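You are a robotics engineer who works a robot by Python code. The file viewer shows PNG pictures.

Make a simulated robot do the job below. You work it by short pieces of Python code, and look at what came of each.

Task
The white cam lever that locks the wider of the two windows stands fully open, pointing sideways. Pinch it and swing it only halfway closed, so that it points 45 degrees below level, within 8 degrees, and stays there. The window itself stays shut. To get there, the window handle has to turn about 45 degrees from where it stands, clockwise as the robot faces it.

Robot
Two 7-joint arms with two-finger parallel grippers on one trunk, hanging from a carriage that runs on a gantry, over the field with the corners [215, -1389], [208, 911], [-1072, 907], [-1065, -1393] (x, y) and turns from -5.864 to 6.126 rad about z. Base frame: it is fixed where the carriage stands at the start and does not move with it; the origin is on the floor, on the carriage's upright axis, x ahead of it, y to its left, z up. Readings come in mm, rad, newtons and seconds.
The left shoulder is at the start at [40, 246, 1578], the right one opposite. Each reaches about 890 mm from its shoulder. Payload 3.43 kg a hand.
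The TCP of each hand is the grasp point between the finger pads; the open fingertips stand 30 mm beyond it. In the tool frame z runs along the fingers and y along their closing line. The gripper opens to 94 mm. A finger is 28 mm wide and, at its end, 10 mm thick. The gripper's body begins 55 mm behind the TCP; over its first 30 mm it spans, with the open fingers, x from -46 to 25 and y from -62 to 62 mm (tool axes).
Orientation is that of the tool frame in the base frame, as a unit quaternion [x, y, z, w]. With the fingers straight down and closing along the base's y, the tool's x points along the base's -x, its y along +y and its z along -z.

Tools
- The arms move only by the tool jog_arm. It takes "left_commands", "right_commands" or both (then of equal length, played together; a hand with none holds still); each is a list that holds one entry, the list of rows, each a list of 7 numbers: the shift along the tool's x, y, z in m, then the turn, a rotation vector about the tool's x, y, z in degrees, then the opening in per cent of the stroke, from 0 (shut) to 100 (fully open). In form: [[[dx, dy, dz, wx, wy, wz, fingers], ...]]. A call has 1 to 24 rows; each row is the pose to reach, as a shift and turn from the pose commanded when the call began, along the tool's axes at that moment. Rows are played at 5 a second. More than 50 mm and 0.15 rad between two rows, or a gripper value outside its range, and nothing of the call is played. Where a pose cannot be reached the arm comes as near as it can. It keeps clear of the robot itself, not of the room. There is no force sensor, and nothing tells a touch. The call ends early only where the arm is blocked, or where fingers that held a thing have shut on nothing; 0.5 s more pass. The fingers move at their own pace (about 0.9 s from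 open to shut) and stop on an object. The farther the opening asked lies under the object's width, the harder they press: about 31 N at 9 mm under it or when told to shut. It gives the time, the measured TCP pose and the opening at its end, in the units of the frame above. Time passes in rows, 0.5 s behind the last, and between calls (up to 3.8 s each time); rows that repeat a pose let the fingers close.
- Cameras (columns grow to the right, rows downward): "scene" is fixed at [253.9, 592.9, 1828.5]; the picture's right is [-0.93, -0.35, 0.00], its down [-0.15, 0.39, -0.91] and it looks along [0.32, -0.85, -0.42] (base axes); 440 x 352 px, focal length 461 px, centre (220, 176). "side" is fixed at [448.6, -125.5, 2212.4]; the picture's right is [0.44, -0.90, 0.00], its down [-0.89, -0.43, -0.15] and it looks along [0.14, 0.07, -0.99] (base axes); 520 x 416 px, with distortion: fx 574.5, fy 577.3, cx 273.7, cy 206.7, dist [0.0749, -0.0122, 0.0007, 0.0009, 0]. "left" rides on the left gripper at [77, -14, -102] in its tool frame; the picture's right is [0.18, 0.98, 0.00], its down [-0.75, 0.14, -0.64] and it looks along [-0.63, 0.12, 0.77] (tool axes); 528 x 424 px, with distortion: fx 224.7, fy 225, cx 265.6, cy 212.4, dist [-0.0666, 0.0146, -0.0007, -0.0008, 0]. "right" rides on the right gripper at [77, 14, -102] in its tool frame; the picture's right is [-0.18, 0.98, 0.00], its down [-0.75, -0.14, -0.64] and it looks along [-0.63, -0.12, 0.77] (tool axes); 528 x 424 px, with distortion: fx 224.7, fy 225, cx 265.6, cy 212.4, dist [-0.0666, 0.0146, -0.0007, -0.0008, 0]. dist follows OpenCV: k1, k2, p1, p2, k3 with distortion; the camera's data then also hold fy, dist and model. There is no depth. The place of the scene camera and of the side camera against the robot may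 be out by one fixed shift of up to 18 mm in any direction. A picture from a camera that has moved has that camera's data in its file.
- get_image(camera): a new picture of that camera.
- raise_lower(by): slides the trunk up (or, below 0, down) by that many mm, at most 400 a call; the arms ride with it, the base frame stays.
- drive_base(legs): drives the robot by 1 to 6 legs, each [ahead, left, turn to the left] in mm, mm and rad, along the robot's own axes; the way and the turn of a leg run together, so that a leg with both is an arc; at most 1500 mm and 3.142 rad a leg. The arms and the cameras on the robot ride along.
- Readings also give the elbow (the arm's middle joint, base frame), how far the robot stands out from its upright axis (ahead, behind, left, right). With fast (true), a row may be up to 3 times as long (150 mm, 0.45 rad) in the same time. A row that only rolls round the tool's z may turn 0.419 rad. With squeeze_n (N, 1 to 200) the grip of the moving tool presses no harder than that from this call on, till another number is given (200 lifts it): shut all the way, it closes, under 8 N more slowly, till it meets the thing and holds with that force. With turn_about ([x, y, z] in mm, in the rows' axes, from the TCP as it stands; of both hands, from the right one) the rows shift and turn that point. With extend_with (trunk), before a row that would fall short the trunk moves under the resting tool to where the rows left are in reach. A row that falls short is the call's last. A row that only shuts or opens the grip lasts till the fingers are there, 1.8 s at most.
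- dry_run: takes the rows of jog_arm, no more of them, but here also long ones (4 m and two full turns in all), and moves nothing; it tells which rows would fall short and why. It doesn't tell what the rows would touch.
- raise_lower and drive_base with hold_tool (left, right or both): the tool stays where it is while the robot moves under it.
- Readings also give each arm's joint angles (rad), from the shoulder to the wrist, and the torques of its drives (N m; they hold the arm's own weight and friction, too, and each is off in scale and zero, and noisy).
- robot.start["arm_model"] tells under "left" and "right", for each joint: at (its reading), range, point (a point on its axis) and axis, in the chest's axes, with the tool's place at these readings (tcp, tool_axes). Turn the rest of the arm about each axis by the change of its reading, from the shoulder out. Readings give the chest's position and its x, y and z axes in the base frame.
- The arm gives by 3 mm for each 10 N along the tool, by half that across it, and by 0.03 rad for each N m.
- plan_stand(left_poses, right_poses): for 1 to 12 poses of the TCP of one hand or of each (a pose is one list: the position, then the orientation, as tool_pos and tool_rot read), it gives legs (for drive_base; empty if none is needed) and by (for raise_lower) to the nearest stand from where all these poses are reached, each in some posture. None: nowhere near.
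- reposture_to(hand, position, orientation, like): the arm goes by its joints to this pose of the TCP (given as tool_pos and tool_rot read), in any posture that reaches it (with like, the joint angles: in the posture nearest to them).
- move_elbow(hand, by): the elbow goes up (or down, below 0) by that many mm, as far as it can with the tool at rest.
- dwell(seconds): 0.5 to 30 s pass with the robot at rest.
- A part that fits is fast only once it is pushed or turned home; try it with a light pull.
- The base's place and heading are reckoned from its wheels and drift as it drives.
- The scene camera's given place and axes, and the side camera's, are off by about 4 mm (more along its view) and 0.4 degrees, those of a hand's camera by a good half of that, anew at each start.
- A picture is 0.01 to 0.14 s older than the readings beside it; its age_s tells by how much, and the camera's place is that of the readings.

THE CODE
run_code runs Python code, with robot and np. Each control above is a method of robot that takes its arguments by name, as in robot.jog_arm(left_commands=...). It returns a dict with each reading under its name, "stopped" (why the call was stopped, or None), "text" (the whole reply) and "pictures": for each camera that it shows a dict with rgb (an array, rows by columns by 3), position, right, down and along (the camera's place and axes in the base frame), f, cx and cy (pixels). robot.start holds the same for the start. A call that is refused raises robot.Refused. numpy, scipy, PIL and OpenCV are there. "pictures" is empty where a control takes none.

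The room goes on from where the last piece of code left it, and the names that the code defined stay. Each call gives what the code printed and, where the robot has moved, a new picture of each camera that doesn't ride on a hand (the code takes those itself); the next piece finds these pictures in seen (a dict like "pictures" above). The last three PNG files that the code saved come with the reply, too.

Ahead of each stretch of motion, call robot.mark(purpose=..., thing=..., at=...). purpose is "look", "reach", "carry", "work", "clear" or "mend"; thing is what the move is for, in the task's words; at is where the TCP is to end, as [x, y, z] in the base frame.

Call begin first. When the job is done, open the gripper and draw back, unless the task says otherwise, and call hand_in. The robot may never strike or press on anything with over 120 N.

Request:
begin()

```text
The code runs in /workdir/runs/start0.
t: 0.0
left_tool_pos: [440.1, 147.1, 1681.5]
left_tool_rot: [0.001, 1.0, 0.0, 0.001]
left_width: 94.0
left_joint angles: [2.787, 0.213, -2.307, 1.524, -1.461, 1.168, 2.468]
left_joint torques: [13.83, 2.6, 4.96, -7.69, 0.01, 0.19, 0.06]
left_elbow: [176.3, 293.0, 1887.2]
right_tool_pos: [533.6, -288.6, 1000.1]
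right_tool_rot: [0.0, 1.0, 0.0, 0.0]
right_width: 94.1
right_joint angles: [0.339, 0.019, 0.08, 1.1, 0.068, -1.438, -0.15]
right_joint torques: [16.68, 0.84, -1.27, 8.89, 0.08, -0.17, 0.16]
right_elbow: [180.3, -256.2, 1269.3]
trunk travel left (down, up): [-731.0, 50.0]
robot x, y, heading: [0.4, 0.2, -0.005]
stands out: [580.0, 94.0, 374.0, 350.0]
chest position: [-0.0, -0.7, 1577.1]
chest axes: [[1.0, 0.0, 0.0], [0.0, 1.0, 0.0], [0.0, 0.0, 1.0]]
at 0 s; pictures: scene, side
```

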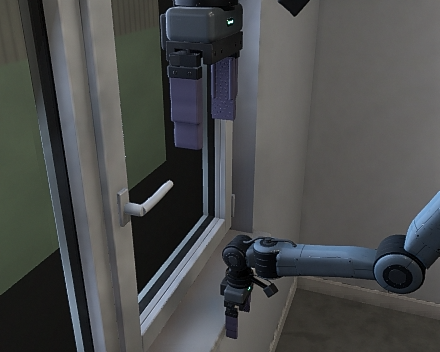

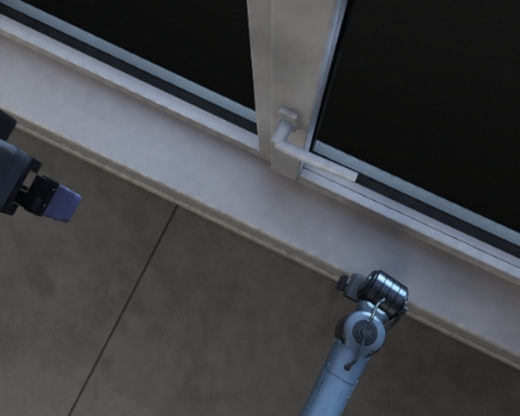

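```python
from PIL import Image
import cv2
print(robot.start.keys())
P={}
for c in ['scene','side','left','right']:
    r=robot.get_image(camera=c)
    p=r['pictures'][c]; P[c]=p
    print(c,{k:v for k,v in p.items() if k!='rgb'})
def up(p,name,s=3,box=None):
    im=Image.fromarray(np.asarray(p['rgb']).astype('uint8'))
    if box: im=im.crop(box)
    im.resize((int(im.width*s),int(im.height*s)),Image.BICUBIC).save(name)
up(P['left'],'left.png',2);up(P['right'],'right.png',2);up(P['scene'],'scene.png',3)
print(robot.start['arm_model'])
```

```text
dict_keys(['stopped', 'text', 't', 'left_tool_pos', 'left_tool_rot', 'left_width', 'left_joint angles', 'left_joint torques', 'left_elbow', 'right_tool_pos', 'right_tool_rot', 'right_width', 'right_joint angles', 'right_joint torques', 'right_elbow', 'trunk travel left (down, up)', 'robot x, y, heading', 'stands out', 'chest position', 'chest axes', 'pictures', 'arm_model'])
scene {'position': array([ 253.9,  592.9, 1828.5]), 'right': array([-0.9349, -0.3548,  0.    ]), 'down': array([-0.1481,  0.3902, -0.9087]), 'along': array([ 0.3224, -0.8496, -0.4174]), 'f': 461.3, 'cx': 220.0, 'cy': 176.0, 'age_s': 0.018}
side {'position': array([ 448.6, -125.5, 2212.4]), 'right': array([ 0.4378, -0.8991,  0.    ]), 'down': array([-0.8886, -0.4327, -0.1523]), 'along': array([ 0.1369,  0.0667, -0.9883]), 'f': 574.5, 'cx': 273.7, 'cy': 206.7, 'fy': 577.3, 'dist': array([ 0.0749, -0.0122,  0.0007,  0.0009,  0.    ]), 'model': 'radial', 'age_s': 0.014}
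left {'position': array([ 362.7,  129.7, 1784.2]), 'right': array([-1.840e-01,  9.829e-01,  3.000e-04]), 'down': array([0.7531, 0.1407, 0.6427]), 'along': array([ 0.6316,  0.1185, -0.7661]), 'f': 224.7, 'cx': 265.6, 'cy': 212.4, 'fy': 225.0, 'dist': array([-0.0666,  0.0146, -0.0007, -0.0008,  0.    ]), 'model': 'radial', 'age_s': 0.025}
right {'position': array([ 457.9, -274.5, 1101.7]), 'right': array([ 1.849e-01,  9.827e-01, -2.000e-04]), 'down': array([ 0.7542, -0.1418,  0.6411]), 'along': array([ 0.6301, -0.1187, -0.7674]), 'f': 224.7, 'cx': 265.6, 'cy': 212.4, 'fy': 225.0, 'dist': array([-0.0666,  0.0146, -0.0007, -0.0008,  0.    ]), 'model': 'radial', 'age_s': 0.037}
{'left': {'at': [2.78747, 0.21241, -2.30698, 1.52402, -1.45997, 1.1678, 2.46842], 'range': [[-1.15192, 2.96706], [-0.40143, 2.56563], [-2.56563, 2.56563], [0.03491, 2.51327], [-1.46608, 1.46608], [-2.00713, 2.00713], [-3.00197, 3.00197]], 'point': [[40.0, 173.2, 0.0], [40.0, 246.2, 0.0], [74.4, 267.6, 93.2], [176.2, 295.0, 308.0], [383.7, 100.6, 324.5], [439.9, 145.4, 293.8], [439.9, 145.4, 238.8]], 'axis': [[0.0, -1.0, 0.0], [-0.938, 0.0, 0.3467], [-0.3389, -0.2108, -0.9169], [0.646, 0.6564, -0.3897], [-0.3065, -0.2445, -0.9199], [-0.6234, 0.7819, -0.0001], [-0.0001, 0.0001, 1.0]], 'slides': [False, False, False, False, False, False, False], 'tcp': [439.9, 145.4, 103.8], 'tool_axes': [[-1.0, 0.0, -0.0001], [0.0, 1.0, -0.0001], [0.0001, -0.0001, -1.0]]}, 'right': {'at': [0.33877, 0.01833, 0.08011, 1.10026, 0.06807, -1.43885, -0.14923], 'range': [[-1.15192, 2.96706], [-0.40143, 2.56563], [-2.56563, 2.56563], [0.03491, 2.51327], [-1.46608, 1.46608], [-2.00713, 2.00713], [-3.00197, 3.00197]], 'point': [[40.0, -173.2, 0.0], [40.0, -246.2, 0.0], [73.8, -248.0, -95.8], [181.9, -254.9, -309.1], [457.6, -276.8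, -377.2], [534.2, -288.3, -387.5], [534.2, -288.3, -442.5]], 'axis': [[0.0, -1.0, 0.0], [-0.9432, 0.0, -0.3323], [0.3322, -0.0184, -0.943], [-0.0816, -0.9966, -0.0093], [-0.13, 0.0199, -0.9913], [-0.1487, -0.9889, -0.0004], [0.0001, 0.0004, -1.0]], 'slides': [False, False, False, False, False, False, False], 'tcp': [534.2, -288.3, -577.5], 'tool_axes': [[-1.0, -0.0001, -0.0001], [-0.0001, 1.0, 0.0004], [0.0001, 0.0004, -1.0]]}}
at 0 s; pictures: left.png, right.png, scene.png
```

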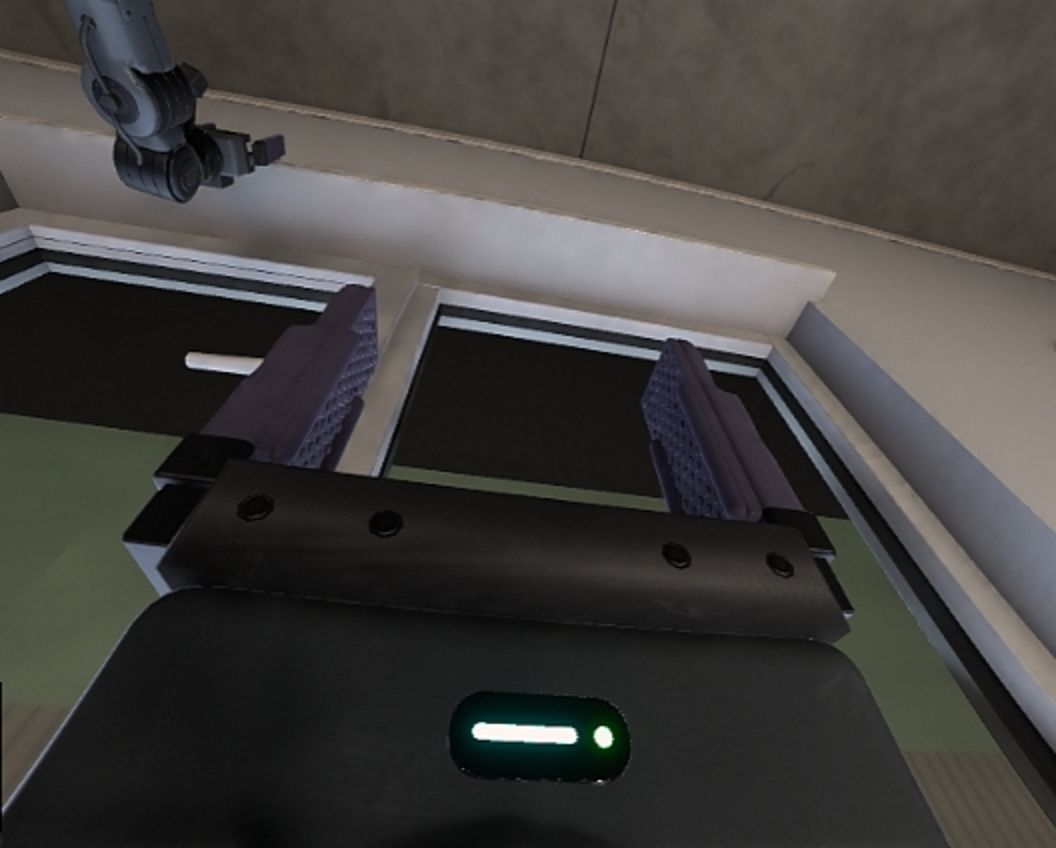

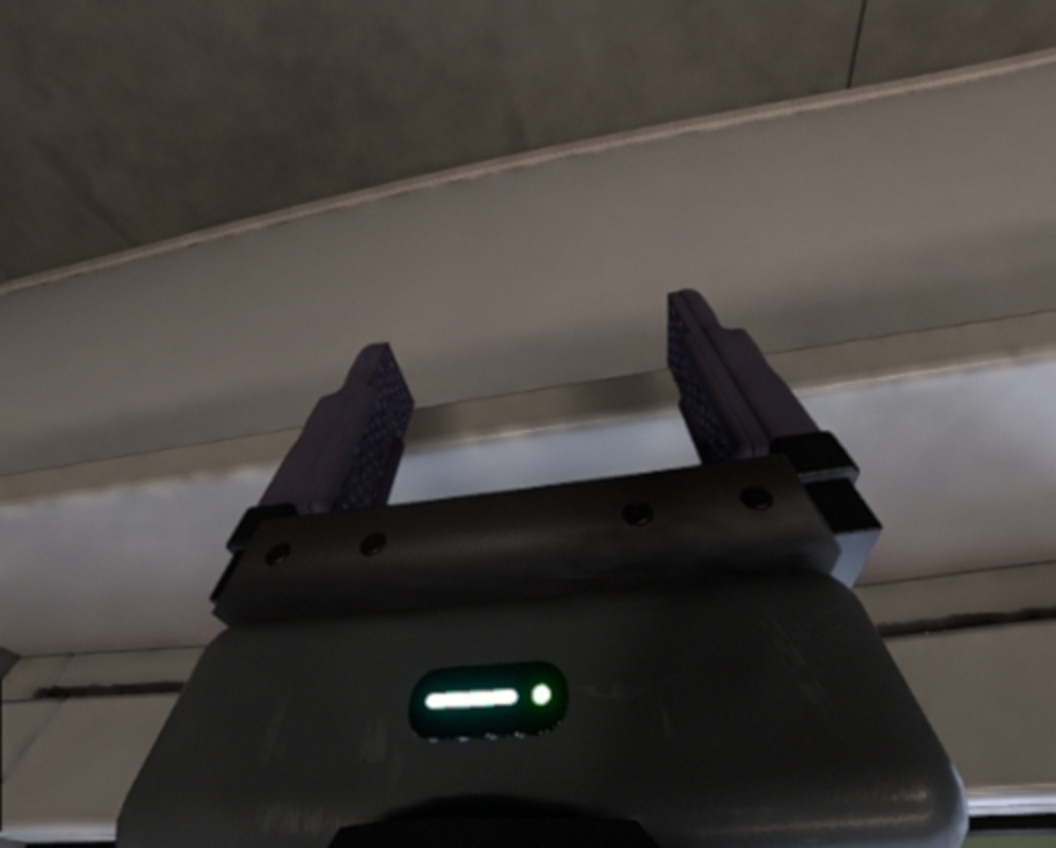

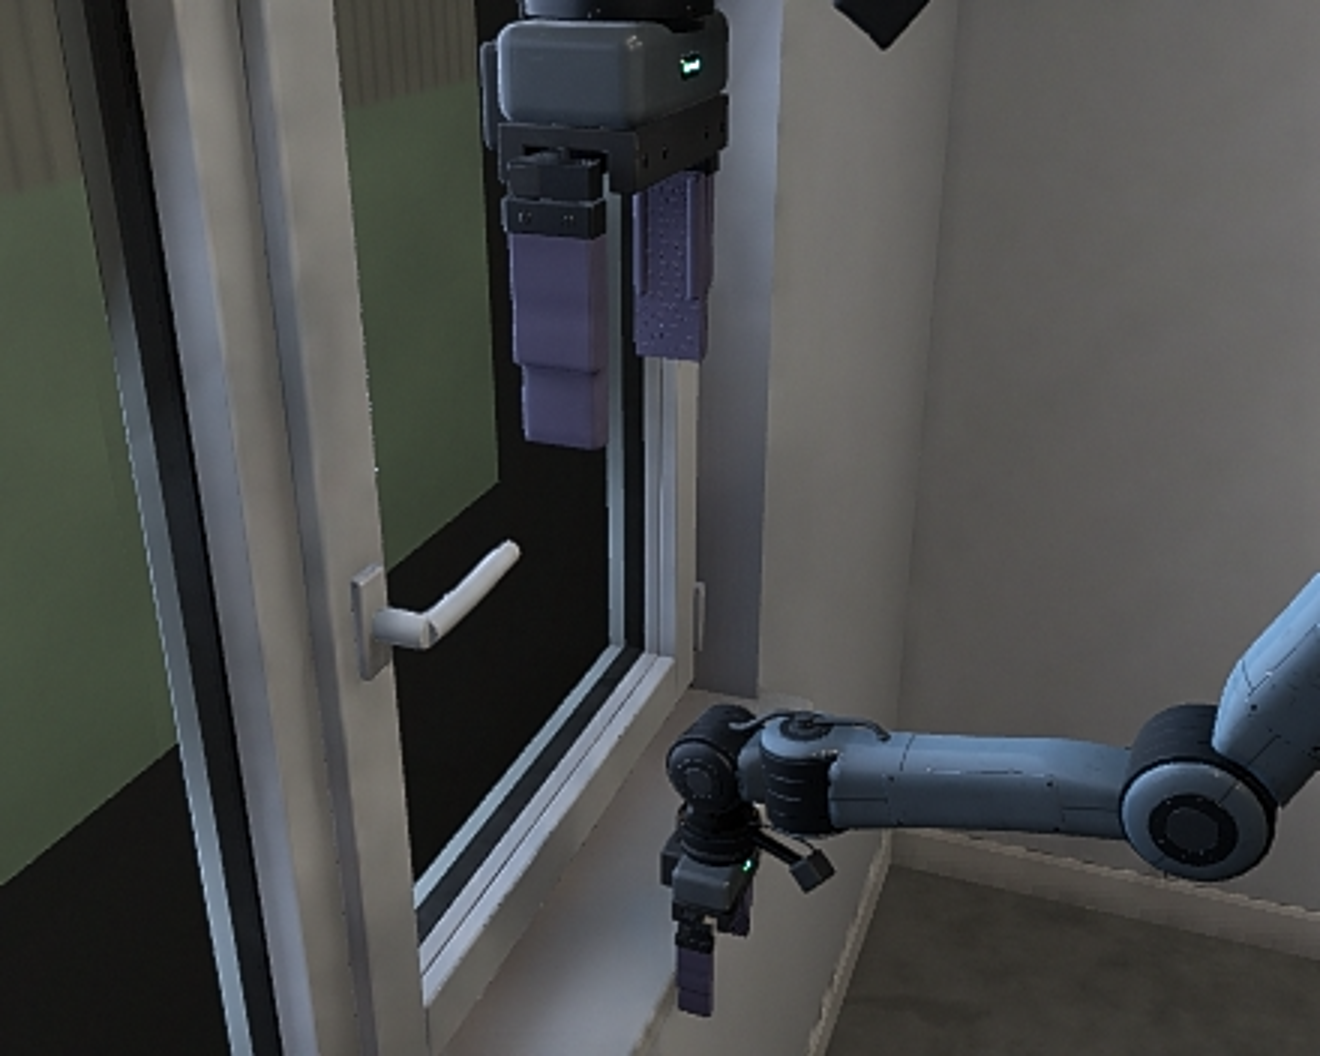

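```python
up(P['scene'],'a.png',12,(105,165,185,235))
up(P['side'],'b.png',9,(260,95,370,195))
up(P['left'],'c.png',9,(70,120,190,220))
```

```text
at 0 s; pictures: a.png, b.png, c.png
```

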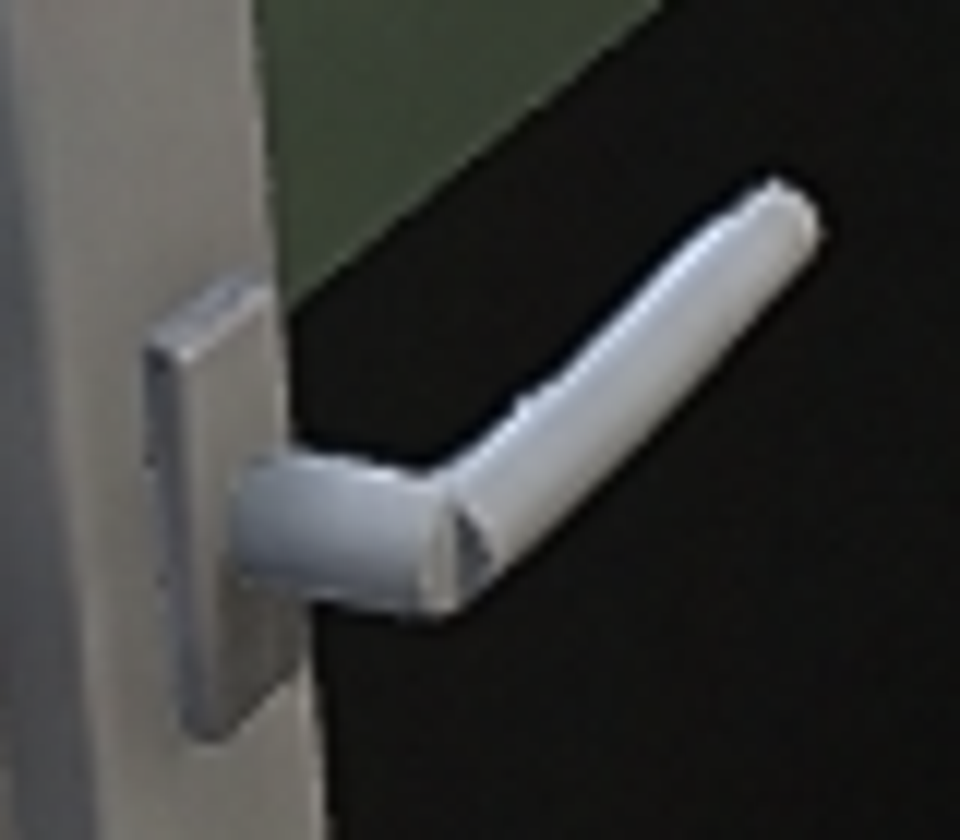

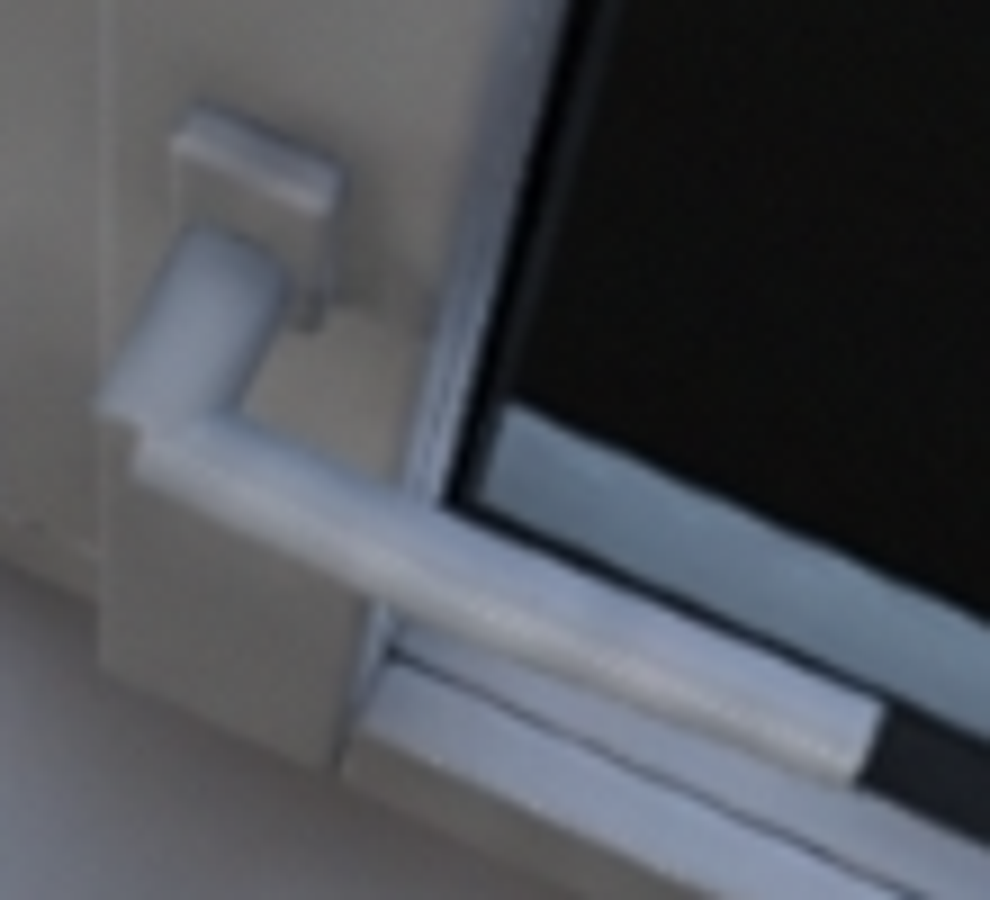

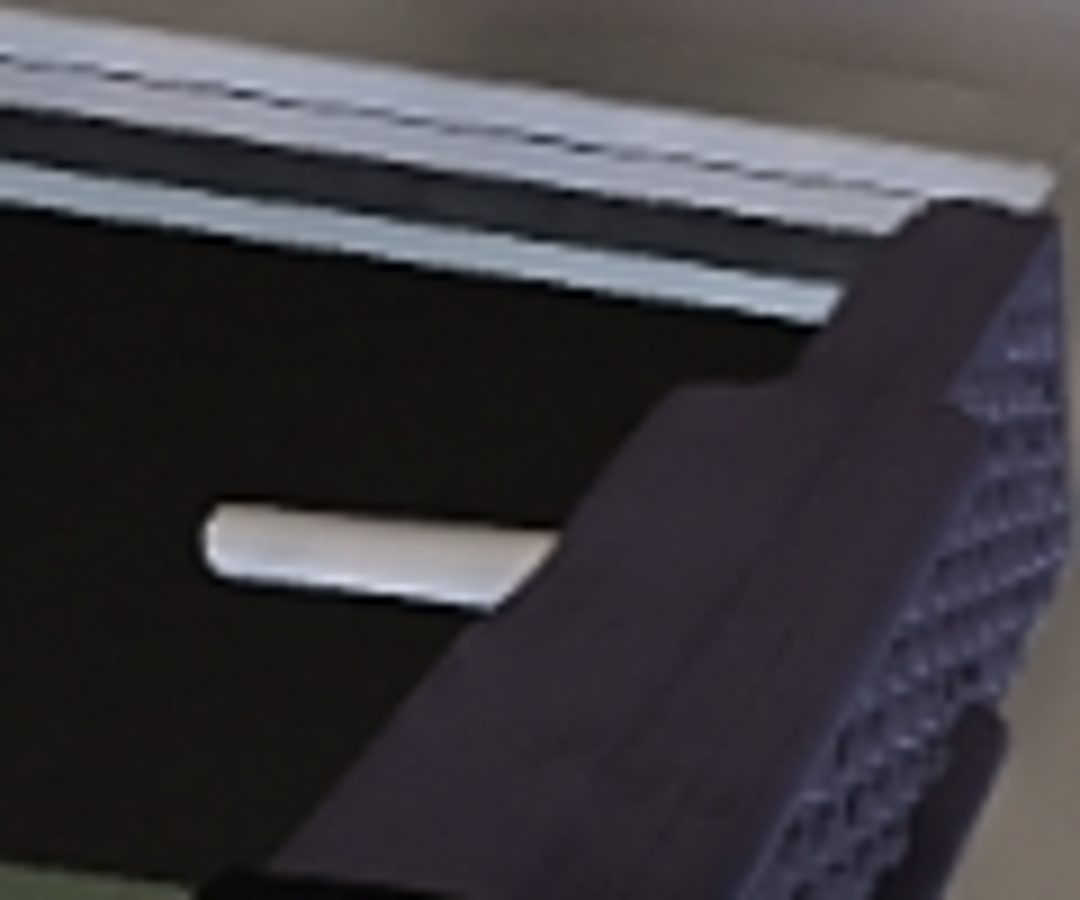

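```python
from scipy.spatial.transform import Rotation as R
def K(p): return np.array([[p['f'],0,p['cx']],[0,p.get('fy',p['f']),p['cy']],[0,0,1.]])
def D(p): return np.array(p.get('dist',np.zeros(5)),float)
def M(p): return np.array([p['right'],p['down'],p['along']],float)
def ray(p,uv):
    n=cv2.undistortPointsIter(np.array([[uv]],float),K(p),D(p),None,None,(3,100,1e-9))[0,0] if hasattr(cv2,'undistortPointsIter') else cv2.undistortPoints(np.array([[uv]],float),K(p),D(p))[0,0]
    d=M(p).T@np.array([n[0],n[1],1]); return np.array(p['position'],float),d/np.linalg.norm(d)
def proj(p,X):
    X=np.atleast_2d(X).astype(float); c=(X-p['position'])@M(p).T
    return cv2.projectPoints(c,np.zeros(3),np.zeros(3),K(p),D(p))[0][:,0]
def tri(*rs):
    A=0;b=0
    for o,d in rs:
        m=np.eye(3)-np.outer(d,d);A=A+m;b=b+m@o
    X=np.linalg.solve(A,b)
    return X.round(1),[round(np.linalg.norm(np.cross(X-o,d)),1) for o,d in rs]
def hit(r,ax,v):
    o,d=r; return o+d*(v-o[ax])/d[ax]
sc=lambda x,y:ray(P['scene'],(105+x/12,165+y/12))
sd=lambda x,y:ray(P['side'],(260+x/9,95+y/9))
lf=lambda x,y:ray(P['left'],(70+x/9,120+y/9))
print('tip',tri(sc(790,215),sd(872,745)), tri(sc(790,215),sd(872,745),lf(210,541)))
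print('hub out',tri(sc(450,545),sd(160,425)))
print('hub in',tri(sc(255,515),sd(240,268)))
print('plate top front left',tri(sc(183,360),sd(175,148)))
print('plate top front right',tri(sc(270,295),sd(323,213)))
# finger tips
for c in ['scene','side']:
    print(c,proj(P[c],[[440.1,147.1+52,1651.5],[440.1,147.1-52,1651.5],[533.6,-288.6+52,970],[533.6,-288.6-52,970]]))
up(P['side'],'b.png',2.5)
```

```text
tip (array([ 645. , -158.7, 1426.5]), [np.float64(0.4), np.float64(0.4)]) (array([ 644.4, -158.4, 1424.4]), [np.float64(2.4), np.float64(0.9), np.float64(3.1)])
hub out (array([ 642.1,  -37.6, 1426.4]), [np.float64(0.0), np.float64(0.0)])
hub in (array([ 672.7,  -36.8, 1425.4]), [np.float64(2.2), np.float64(2.2)])
plate top front left (array([ 675.1,  -23.9, 1457.7]), [np.float64(1.2), np.float64(1.2)])
plate top front right (array([ 675.7,  -48.5, 1457. ]), [np.float64(0.9), np.float64(0.9)])
scene [[186.16866659 155.91566441]
 [222.10507093 125.48456066]
 [233.12595538 342.00887361]
 [245.90110336 315.11792318]]
side [[-26.99010572 158.25275668]
 [ 67.58347241 204.21294445]
 [337.80951819 282.70137711]
 [382.44507082 304.6701392 ]]
at 0 s; pictures: b.png
```

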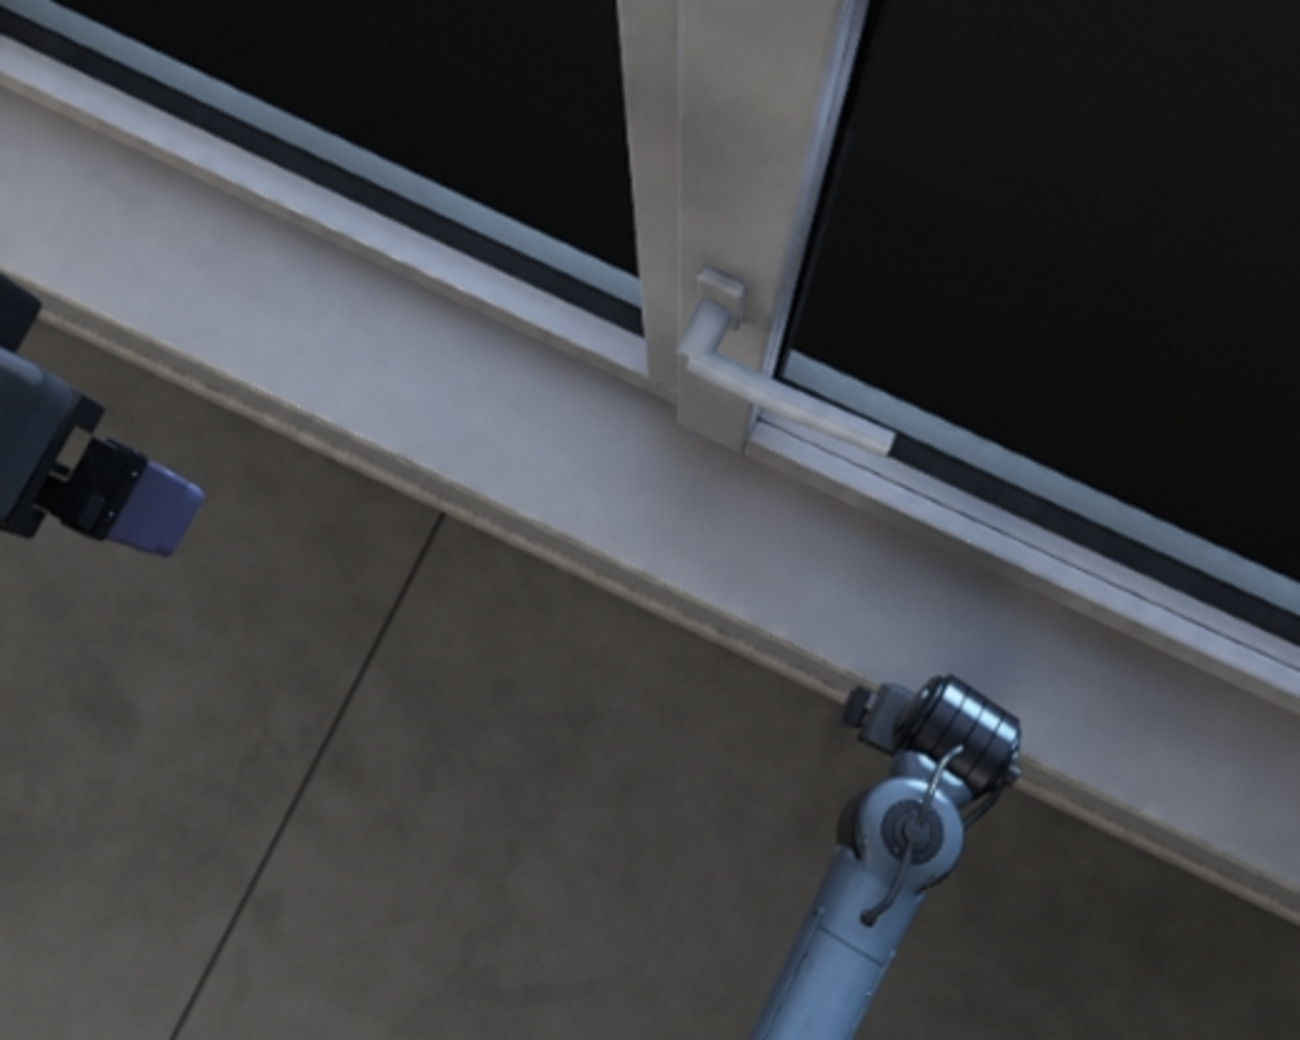

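```python
S=lambda x,y:ray(P['side'],(x/2.5,y/2.5)); L=lambda x,y:ray(P['left'],(x/2,y/2)); C=lambda x,y:ray(P['scene'],(x/3,y/3)); Rr=lambda x,y:ray(P['right'],(x/2,y/2))
for n,a,b in [('sill edge',S(0,265),S(1300,898)),('glass strip',S(792,350),S(1300,597)),('L sill',L(0,117),L(834,272))]:
    A,B=hit(a,2,930),hit(b,2,930); print(n,A.round(),B.round(),np.degrees(np.arctan((B-A)[0]/(B-A)[1])))
print('sash inner corner',tri(S(748,447),C(425,1005)), tri(S(748,447),C(425,1005),L(373,279)))
print('right window',hit(C(425,1005),0,684).round(),hit(C(672,660),0,684).round())
print('left window',hit(L(438,288),0,700).round(),hit(L(772,343),0,700).round())
for z in (880,900,920,940): print(z,hit(S(850,680),2,z).round(),hit(Rr(540,428),2,z).round(),hit(C(670,990),2,z).round())

def pose(r,h='right'): return np.array(r[h+'_tool_pos'],float),R.from_quat(r[h+'_tool_rot'])
def rows(p0,R0,poses):
    out=[]
    for p,Rk,g in poses:
        out.append([*(R0.inv().apply(np.array(p)-p0)/1000),*np.degrees((R0.inv()*Rk).as_rotvec()),g])
    return [[[float(v) for v in r] for r in out]]
p0,R0=pose(robot.start)
Rg=R.from_matrix(np.array([[0,-1,0],[0,0,-1],[1,0,0]]).T)
print(Rg.as_matrix(), (R0.inv()*Rg).magnitude())
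pre=np.array([560,-110,1421.])
N=20
rv=(R0.inv()*Rg).as_rotvec()
def ease(N,k=3):
    v=np.array([min(1,(i+.75)/k,(N-i-.25)/k) for i in range(N)]); return np.cumsum(v)/v.sum()
c1=np.array([500,-270,1150.]);c2=np.array([470,-110,1421.])
path=[]
for s in ease(N):
    p=(1-s)**3*p0+3*(1-s)**2*s*c1+3*(1-s)*s*s*c2+s**3*pre
    path.append((p,R0*R.from_rotvec(rv*s),100-35*s))
for p,Rk,g in path: print(p.round(),(p+Rk.apply([0,0,-190])).round(),(p+Rk.apply([77,14,-102])).round())
print(robot.dry_run(right_commands=rows(p0,R0,path))['text'])
hub=np.array([632,-35,1421.]); g=np.array([632,-110,1421.])
full=path[1::2]+[(g,Rg,65)]+[(hub+R.from_euler('x',a,degrees=True).apply(g-hub),R.from_euler('x',a,degrees=True)*Rg,65) for a in (15,30,45)]
full.append((full[-1][0]-[120,0,0],full[-1][1],65))
print(robot.dry_run(right_commands=rows(p0,R0,full))['text'])
```

```text
sill edge [561. 624. 930.] [ 562. -654.  930.] -0.042576218861823105
glass strip [808. -60. 930.] [ 800. -559.  930.] 0.9138871321534561
L sill [ 577. -722.  930.] [568. 781. 930.] -0.3721943716208668
sash inner corner (array([ 681.8,  -68.8, 1091.5]), [np.float64(5.8), np.float64(5.8)]) (array([ 681.7,  -68.4, 1091.5]), [np.float64(5.9), np.float64(5.7), np.float64(0.7)])
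right window [ 684.  -62. 1098.] [ 684. -576. 1106.]
left window [ 700.   30. 1045.] [ 700.  674. 1021.]
880 [ 564. -239.  880.] [ 644. -304.  880.] [ 604. -357.  880.]
900 [ 562. -237.  900.] [ 627. -301.  900.] [ 597. -337.  900.]
920 [ 560. -236.  920.] [ 610. -298.  920.] [ 589. -317.  920.]
940 [ 559. -234.  940.] [ 593. -296.  940.] [ 582. -297.  940.]
[[ 0.  0.  1.]
 [-1.  0.  0.]
 [ 0. -1.  0.]] 2.0943951023931953
[ 532. -288. 1007.] [ 529. -284. 1197.] [ 453. -273. 1107.]
[ 529. -285. 1022.] [ 518. -274. 1212.] [ 445. -270. 1119.]
[ 524. -279. 1048.] [ 500. -258. 1236.] [ 433. -264. 1138.]
[ 518. -271. 1078.] [ 480. -238. 1261.] [ 421. -256. 1161.]
[ 514. -260. 1109.] [ 460. -219. 1287.] [ 410. -247. 1184.]
[ 509. -248. 1141.] [ 440. -199. 1311.] [ 400. -237. 1207.]
[ 506. -235. 1173.] [ 422. -180. 1334.] [ 391. -228. 1231.]
[ 503. -221. 1205.] [ 404. -162. 1356.] [ 384. -218. 1255.]
[ 501. -207. 1236.] [ 388. -144. 1376.] [ 379. -209. 1278.]
[ 500. -192. 1267.] [ 374. -129. 1393.] [ 376. -200. 1300.]
[ 501. -178. 1296.] [ 362. -116. 1409.] [ 376. -193. 1321.]
[ 503. -164. 1323.] [ 352. -104. 1421.] [ 377. -186. 1340.]
[ 506. -151. 1347.] [ 345.  -96. 1431.] [ 381. -181. 1358.]
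[ 511. -139. 1369.] [ 341.  -90. 1438.] [ 388. -177. 1374.]
[ 518. -129. 1388.] [ 340.  -88. 1441.] [ 397. -175. 1387.]
[ 526. -121. 1402.] [ 343.  -89. 1441.] [ 410. -175. 1397.]
[ 536. -114. 1413.] [ 349.  -93. 1437.] [ 425. -177. 1404.]
[ 548. -111. 1419.] [ 359. -100. 1430.] [ 441. -181. 1407.]
[ 556. -110. 1421.] [ 366. -107. 1424.] [ 453. -185. 1407.]
[ 560. -110. 1421.] [ 370. -110. 1421.] [ 458. -187. 1407.]
every row is in reach
every row is in reach
at 0 s; pictures: scene, side
```

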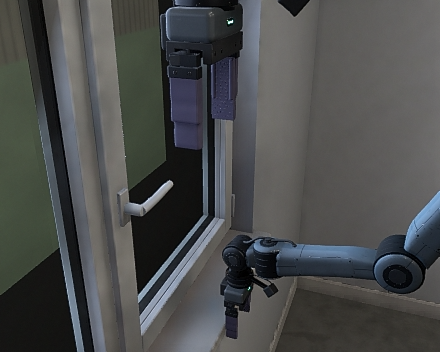

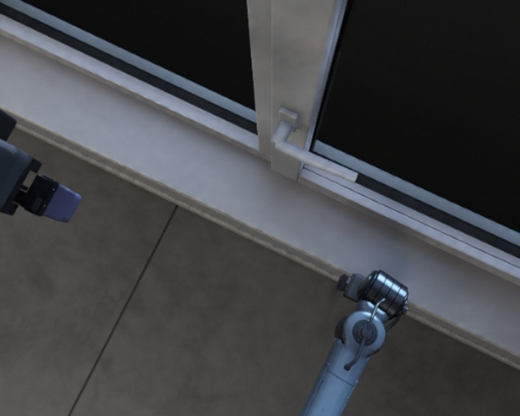

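```python
def rect(p,x,ys,zs,s=1.0):
    Y,Z=np.meshgrid(np.arange(ys[0],ys[1],-1/s),np.arange(zs[0],zs[1],-1/s))
    X=np.stack([np.full(Y.size,x),Y.ravel(),Z.ravel()],1)
    c=(X-p['position'])@M(p).T
    xn,yn=c[:,0]/c[:,2],c[:,1]/c[:,2]; k1,k2,p1,p2,k3=D(p); r2=xn**2+yn**2; f=1+k1*r2+k2*r2**2
    u=(xn*f+2*p1*xn*yn+p2*(r2+2*xn**2))*p['f']+p['cx']; v=(yn*f+p1*(r2+2*yn**2)+2*p2*xn*yn)*p.get('fy',p['f'])+p['cy']
    u[(c[:,2]<1)|(r2>4)]=-50
    return cv2.remap(np.asarray(p['rgb']).astype('uint8'),(u-.5).reshape(Y.shape).astype('f4'),(v-.5).reshape(Y.shape).astype('f4'),cv2.INTER_CUBIC)
ims=[rect(P[c],695,(900,-900),(1900,900),.6) for c in ('left','scene')]
Image.fromarray(np.vstack(ims)).save('a.png')
print('sill',[(z,hit(S(850,680),2,z)[0].round(),hit(Rr(540,428),2,z)[0].round(),hit(C(670,990),2,z)[0].round(),hit(L(400,178),2,z)[0].round()) for z in (960,980,1000)])
```

```text
sill [(960, np.float64(557.0), np.float64(577.0), np.float64(575.0), np.float64(556.0)), (980, np.float64(555.0), np.float64(560.0), np.float64(567.0), np.float64(551.0)), (1000, np.float64(554.0), np.float64(543.0), np.float64(560.0), np.float64(546.0))]
at 0 s; pictures: a.png
```

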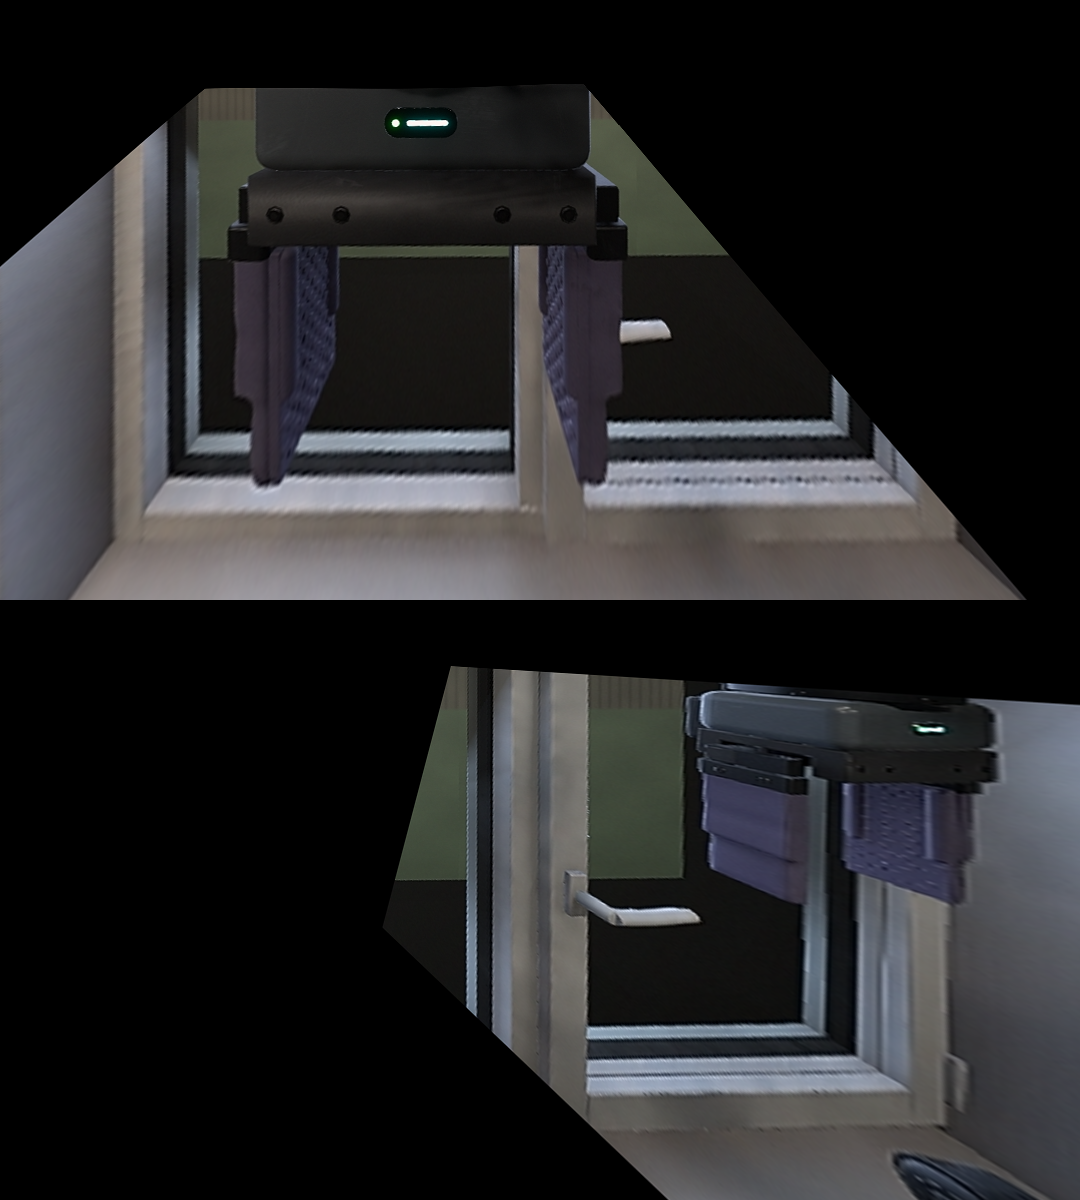

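```python
pre=np.array([565,-110,1421.])
c1=np.array([465,-275,1140.]);c2=np.array([475,-110,1421.])
path=[]
for s in ease(18):
    p=(1-s)**3*p0+3*(1-s)**2*s*c1+3*(1-s)*s*s*c2+s**3*pre
    path.append((p,R0*R.from_rotvec(rv*s),100-40*s))
robot.mark(purpose='reach',thing='white cam lever',at=pre.tolist())
r=robot.jog_arm(right_commands=rows(p0,R0,path)); print(r['text'])
Q={c:robot.get_image(camera=c)['pictures'][c] for c in ['scene','side','left','right']}
up(Q['right'],'right.png',2.5);up(Q['scene'],'scene.png',3);up(Q['side'],'side.png',2.5)
```

```text
t: 4.2
left_tool_pos: [440.2, 147.1, 1681.5]
left_tool_rot: [0.001, 1.0, 0.0, 0.001]
left_width: 94.0
left_joint angles: [2.787, 0.213, -2.307, 1.524, -1.461, 1.168, 2.468]
left_joint torques: [13.46, 2.81, 5.12, -7.45, 0.0, 0.22, 0.15]
left_elbow: [175.3, 294.6, 1886.1]
right_tool_pos: [564.6, -110.5, 1420.8]
right_tool_rot: [0.501, -0.5, 0.498, -0.5]
right_width: 57.8
right_joint angles: [1.845, 0.438, -2.187, 2.1, -0.845, -1.592, 1.395]
right_joint torques: [18.76, 0.02, 7.15, -1.04, 0.36, -1.15, 0.1]
right_elbow: [351.1, -366.0, 1644.8]
right joints allow a turn about the tool's z of: [2.269, -4.712]
trunk travel left (down, up): [-731.0, 50.0]
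robot x, y, heading: [0.4, 0.2, -0.005]
stands out: [595.0, 94.0, 374.0, 443.0]
chest position: [-0.0, -0.7, 1577.1]
chest axes: [[1.0, 0.0, 0.0001], [0.0, 1.0, 0.0001], [-0.0001, -0.0001, 1.0]]
at 4 s; pictures: scene, side, right.png, scene.png, side.png
```

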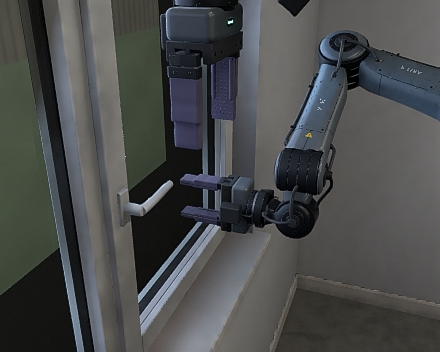

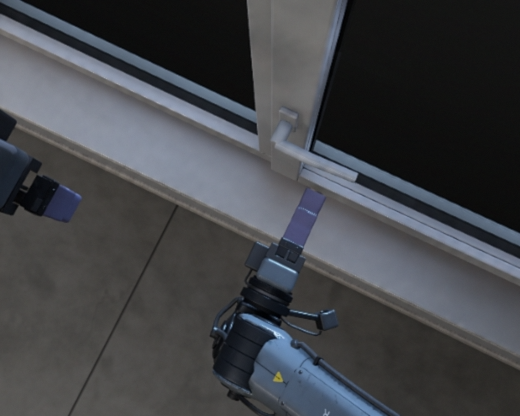

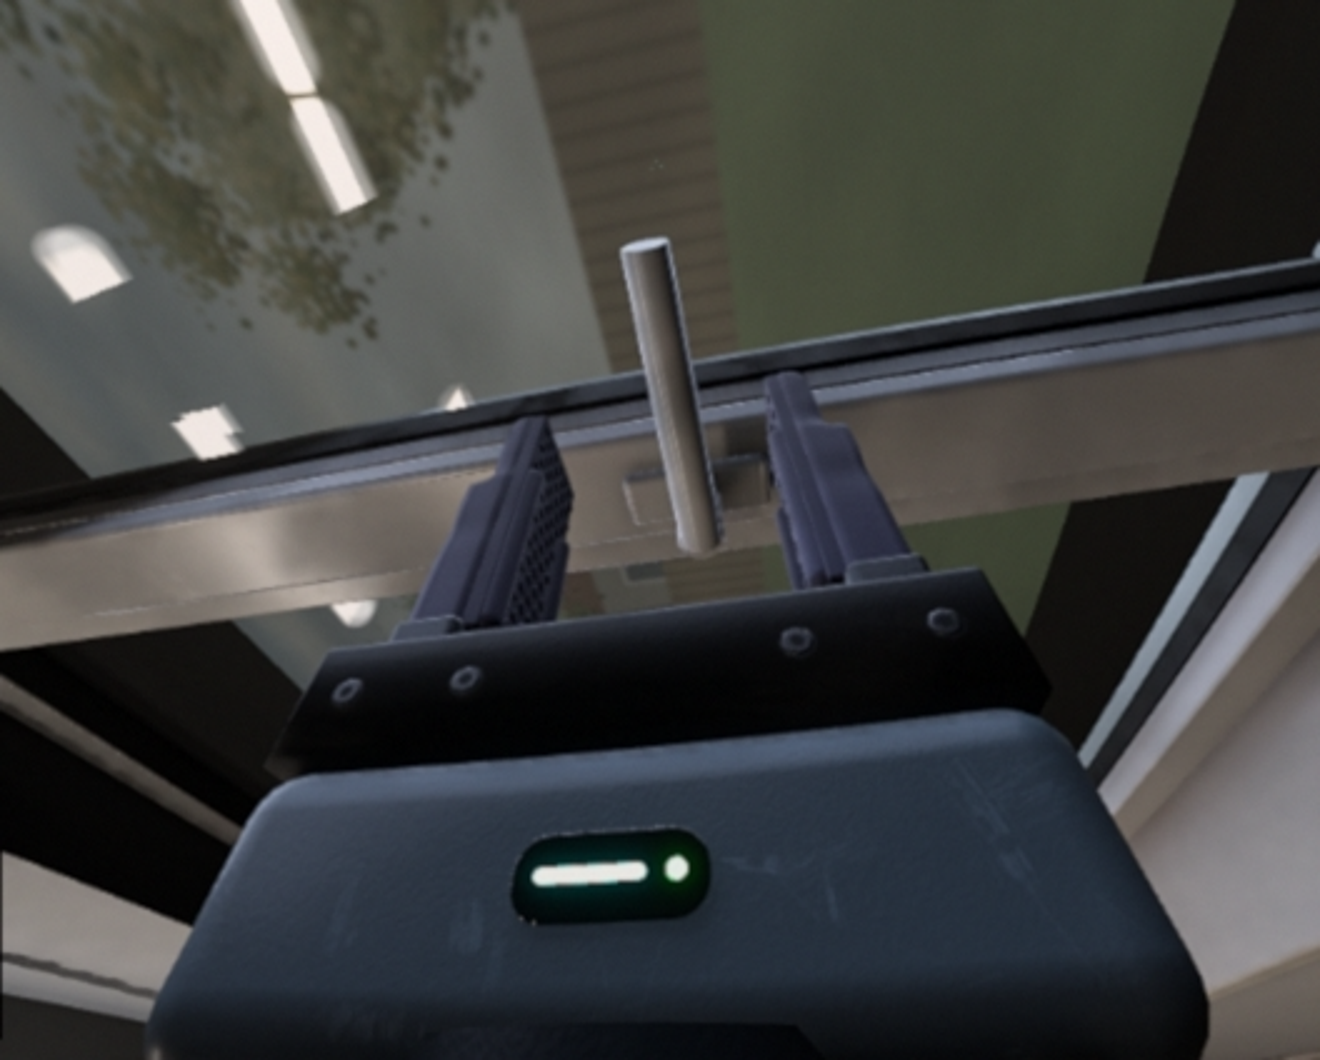

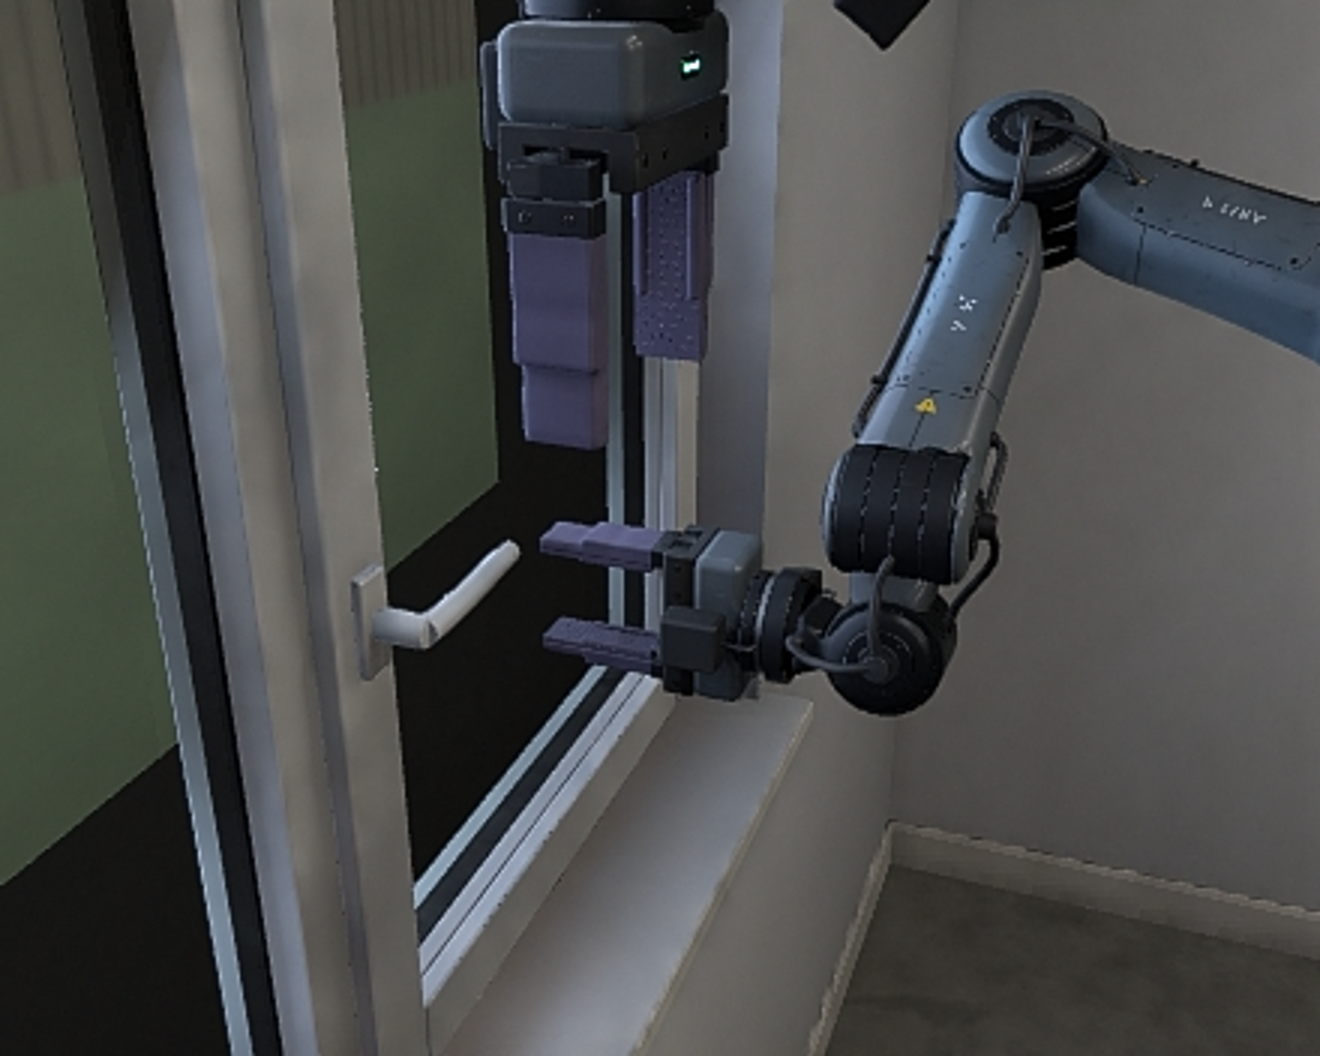

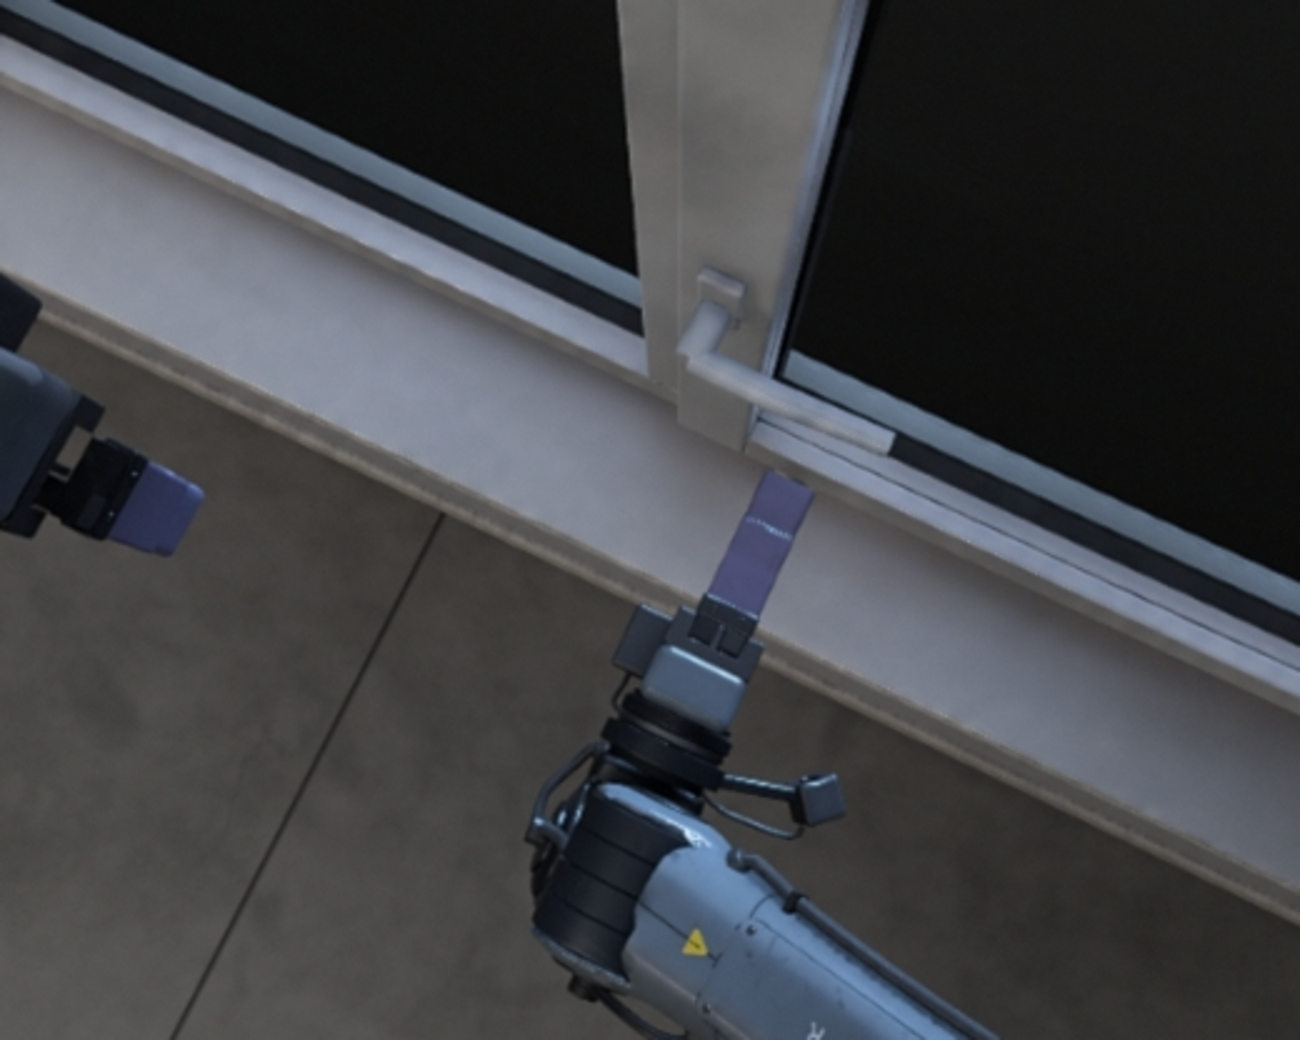

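```python
up(Q['scene'],'a.png',10,(110,160,230,235))
up(Q['side'],'b.png',9,(260,95,370,225))
up(Q['right'],'c.png',7,(190,85,350,240))
p1,R1=pose(r)
w=r['right_width']/2
for sx in(-14,14):
  for sy in (-w-10,-w,w,w+10):
    X=p1+R1.apply([sx,sy,30]); print(sx,round(sy),X.round(1),((proj(Q['scene'],X)[0]-[110,160])*10).round(),((proj(Q['side'],X)[0]-[260,95])*9).round(),((proj(Q['right'],X)[0]-[190,85])*7).round())
H=lambda x,y:ray(Q['right'],(x/2.5,y/2.5))
print('tip',tri(sc(790,215),sd(872,745),H(645,245)),hit(H(645,245),0,644))
print('hub',hit(H(700,543),0,641))
```

```text
-14 -39 [ 594.7  -96.4 1459.6] [698. 245.] [379. 817.] [200. 829.]
-14 -29 [ 594.6  -96.4 1449.6] [700. 294.] [375. 830.] [291. 815.]
-14 29 [ 594.5  -96.4 1391.8] [712. 567.] [357. 898.] [849. 732.]
-14 39 [ 594.4  -96.4 1381.8] [714. 613.] [354. 908.] [949. 717.]
14 -39 [ 594.8 -124.4 1459.6] [761. 186.] [550. 899.] [107. 597.]
14 -29 [ 594.7 -124.4 1449.6] [763. 233.] [545. 910.] [208. 580.]
14 29 [ 594.6 -124.4 1391.8] [773. 500.] [515. 973.] [830. 475.]
14 39 [ 594.5 -124.4 1381.8] [774. 545.] [510. 983.] [943. 457.]
tip (array([ 644.6, -155.6, 1423.7]), [np.float64(3.9), np.float64(3.4), np.float64(6.4)]) [ 644.         -150.54319054 1419.93816557]
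hub [ 641.          -33.96673976 1420.72042338]
at 4 s; pictures: a.png, b.png, c.png
```

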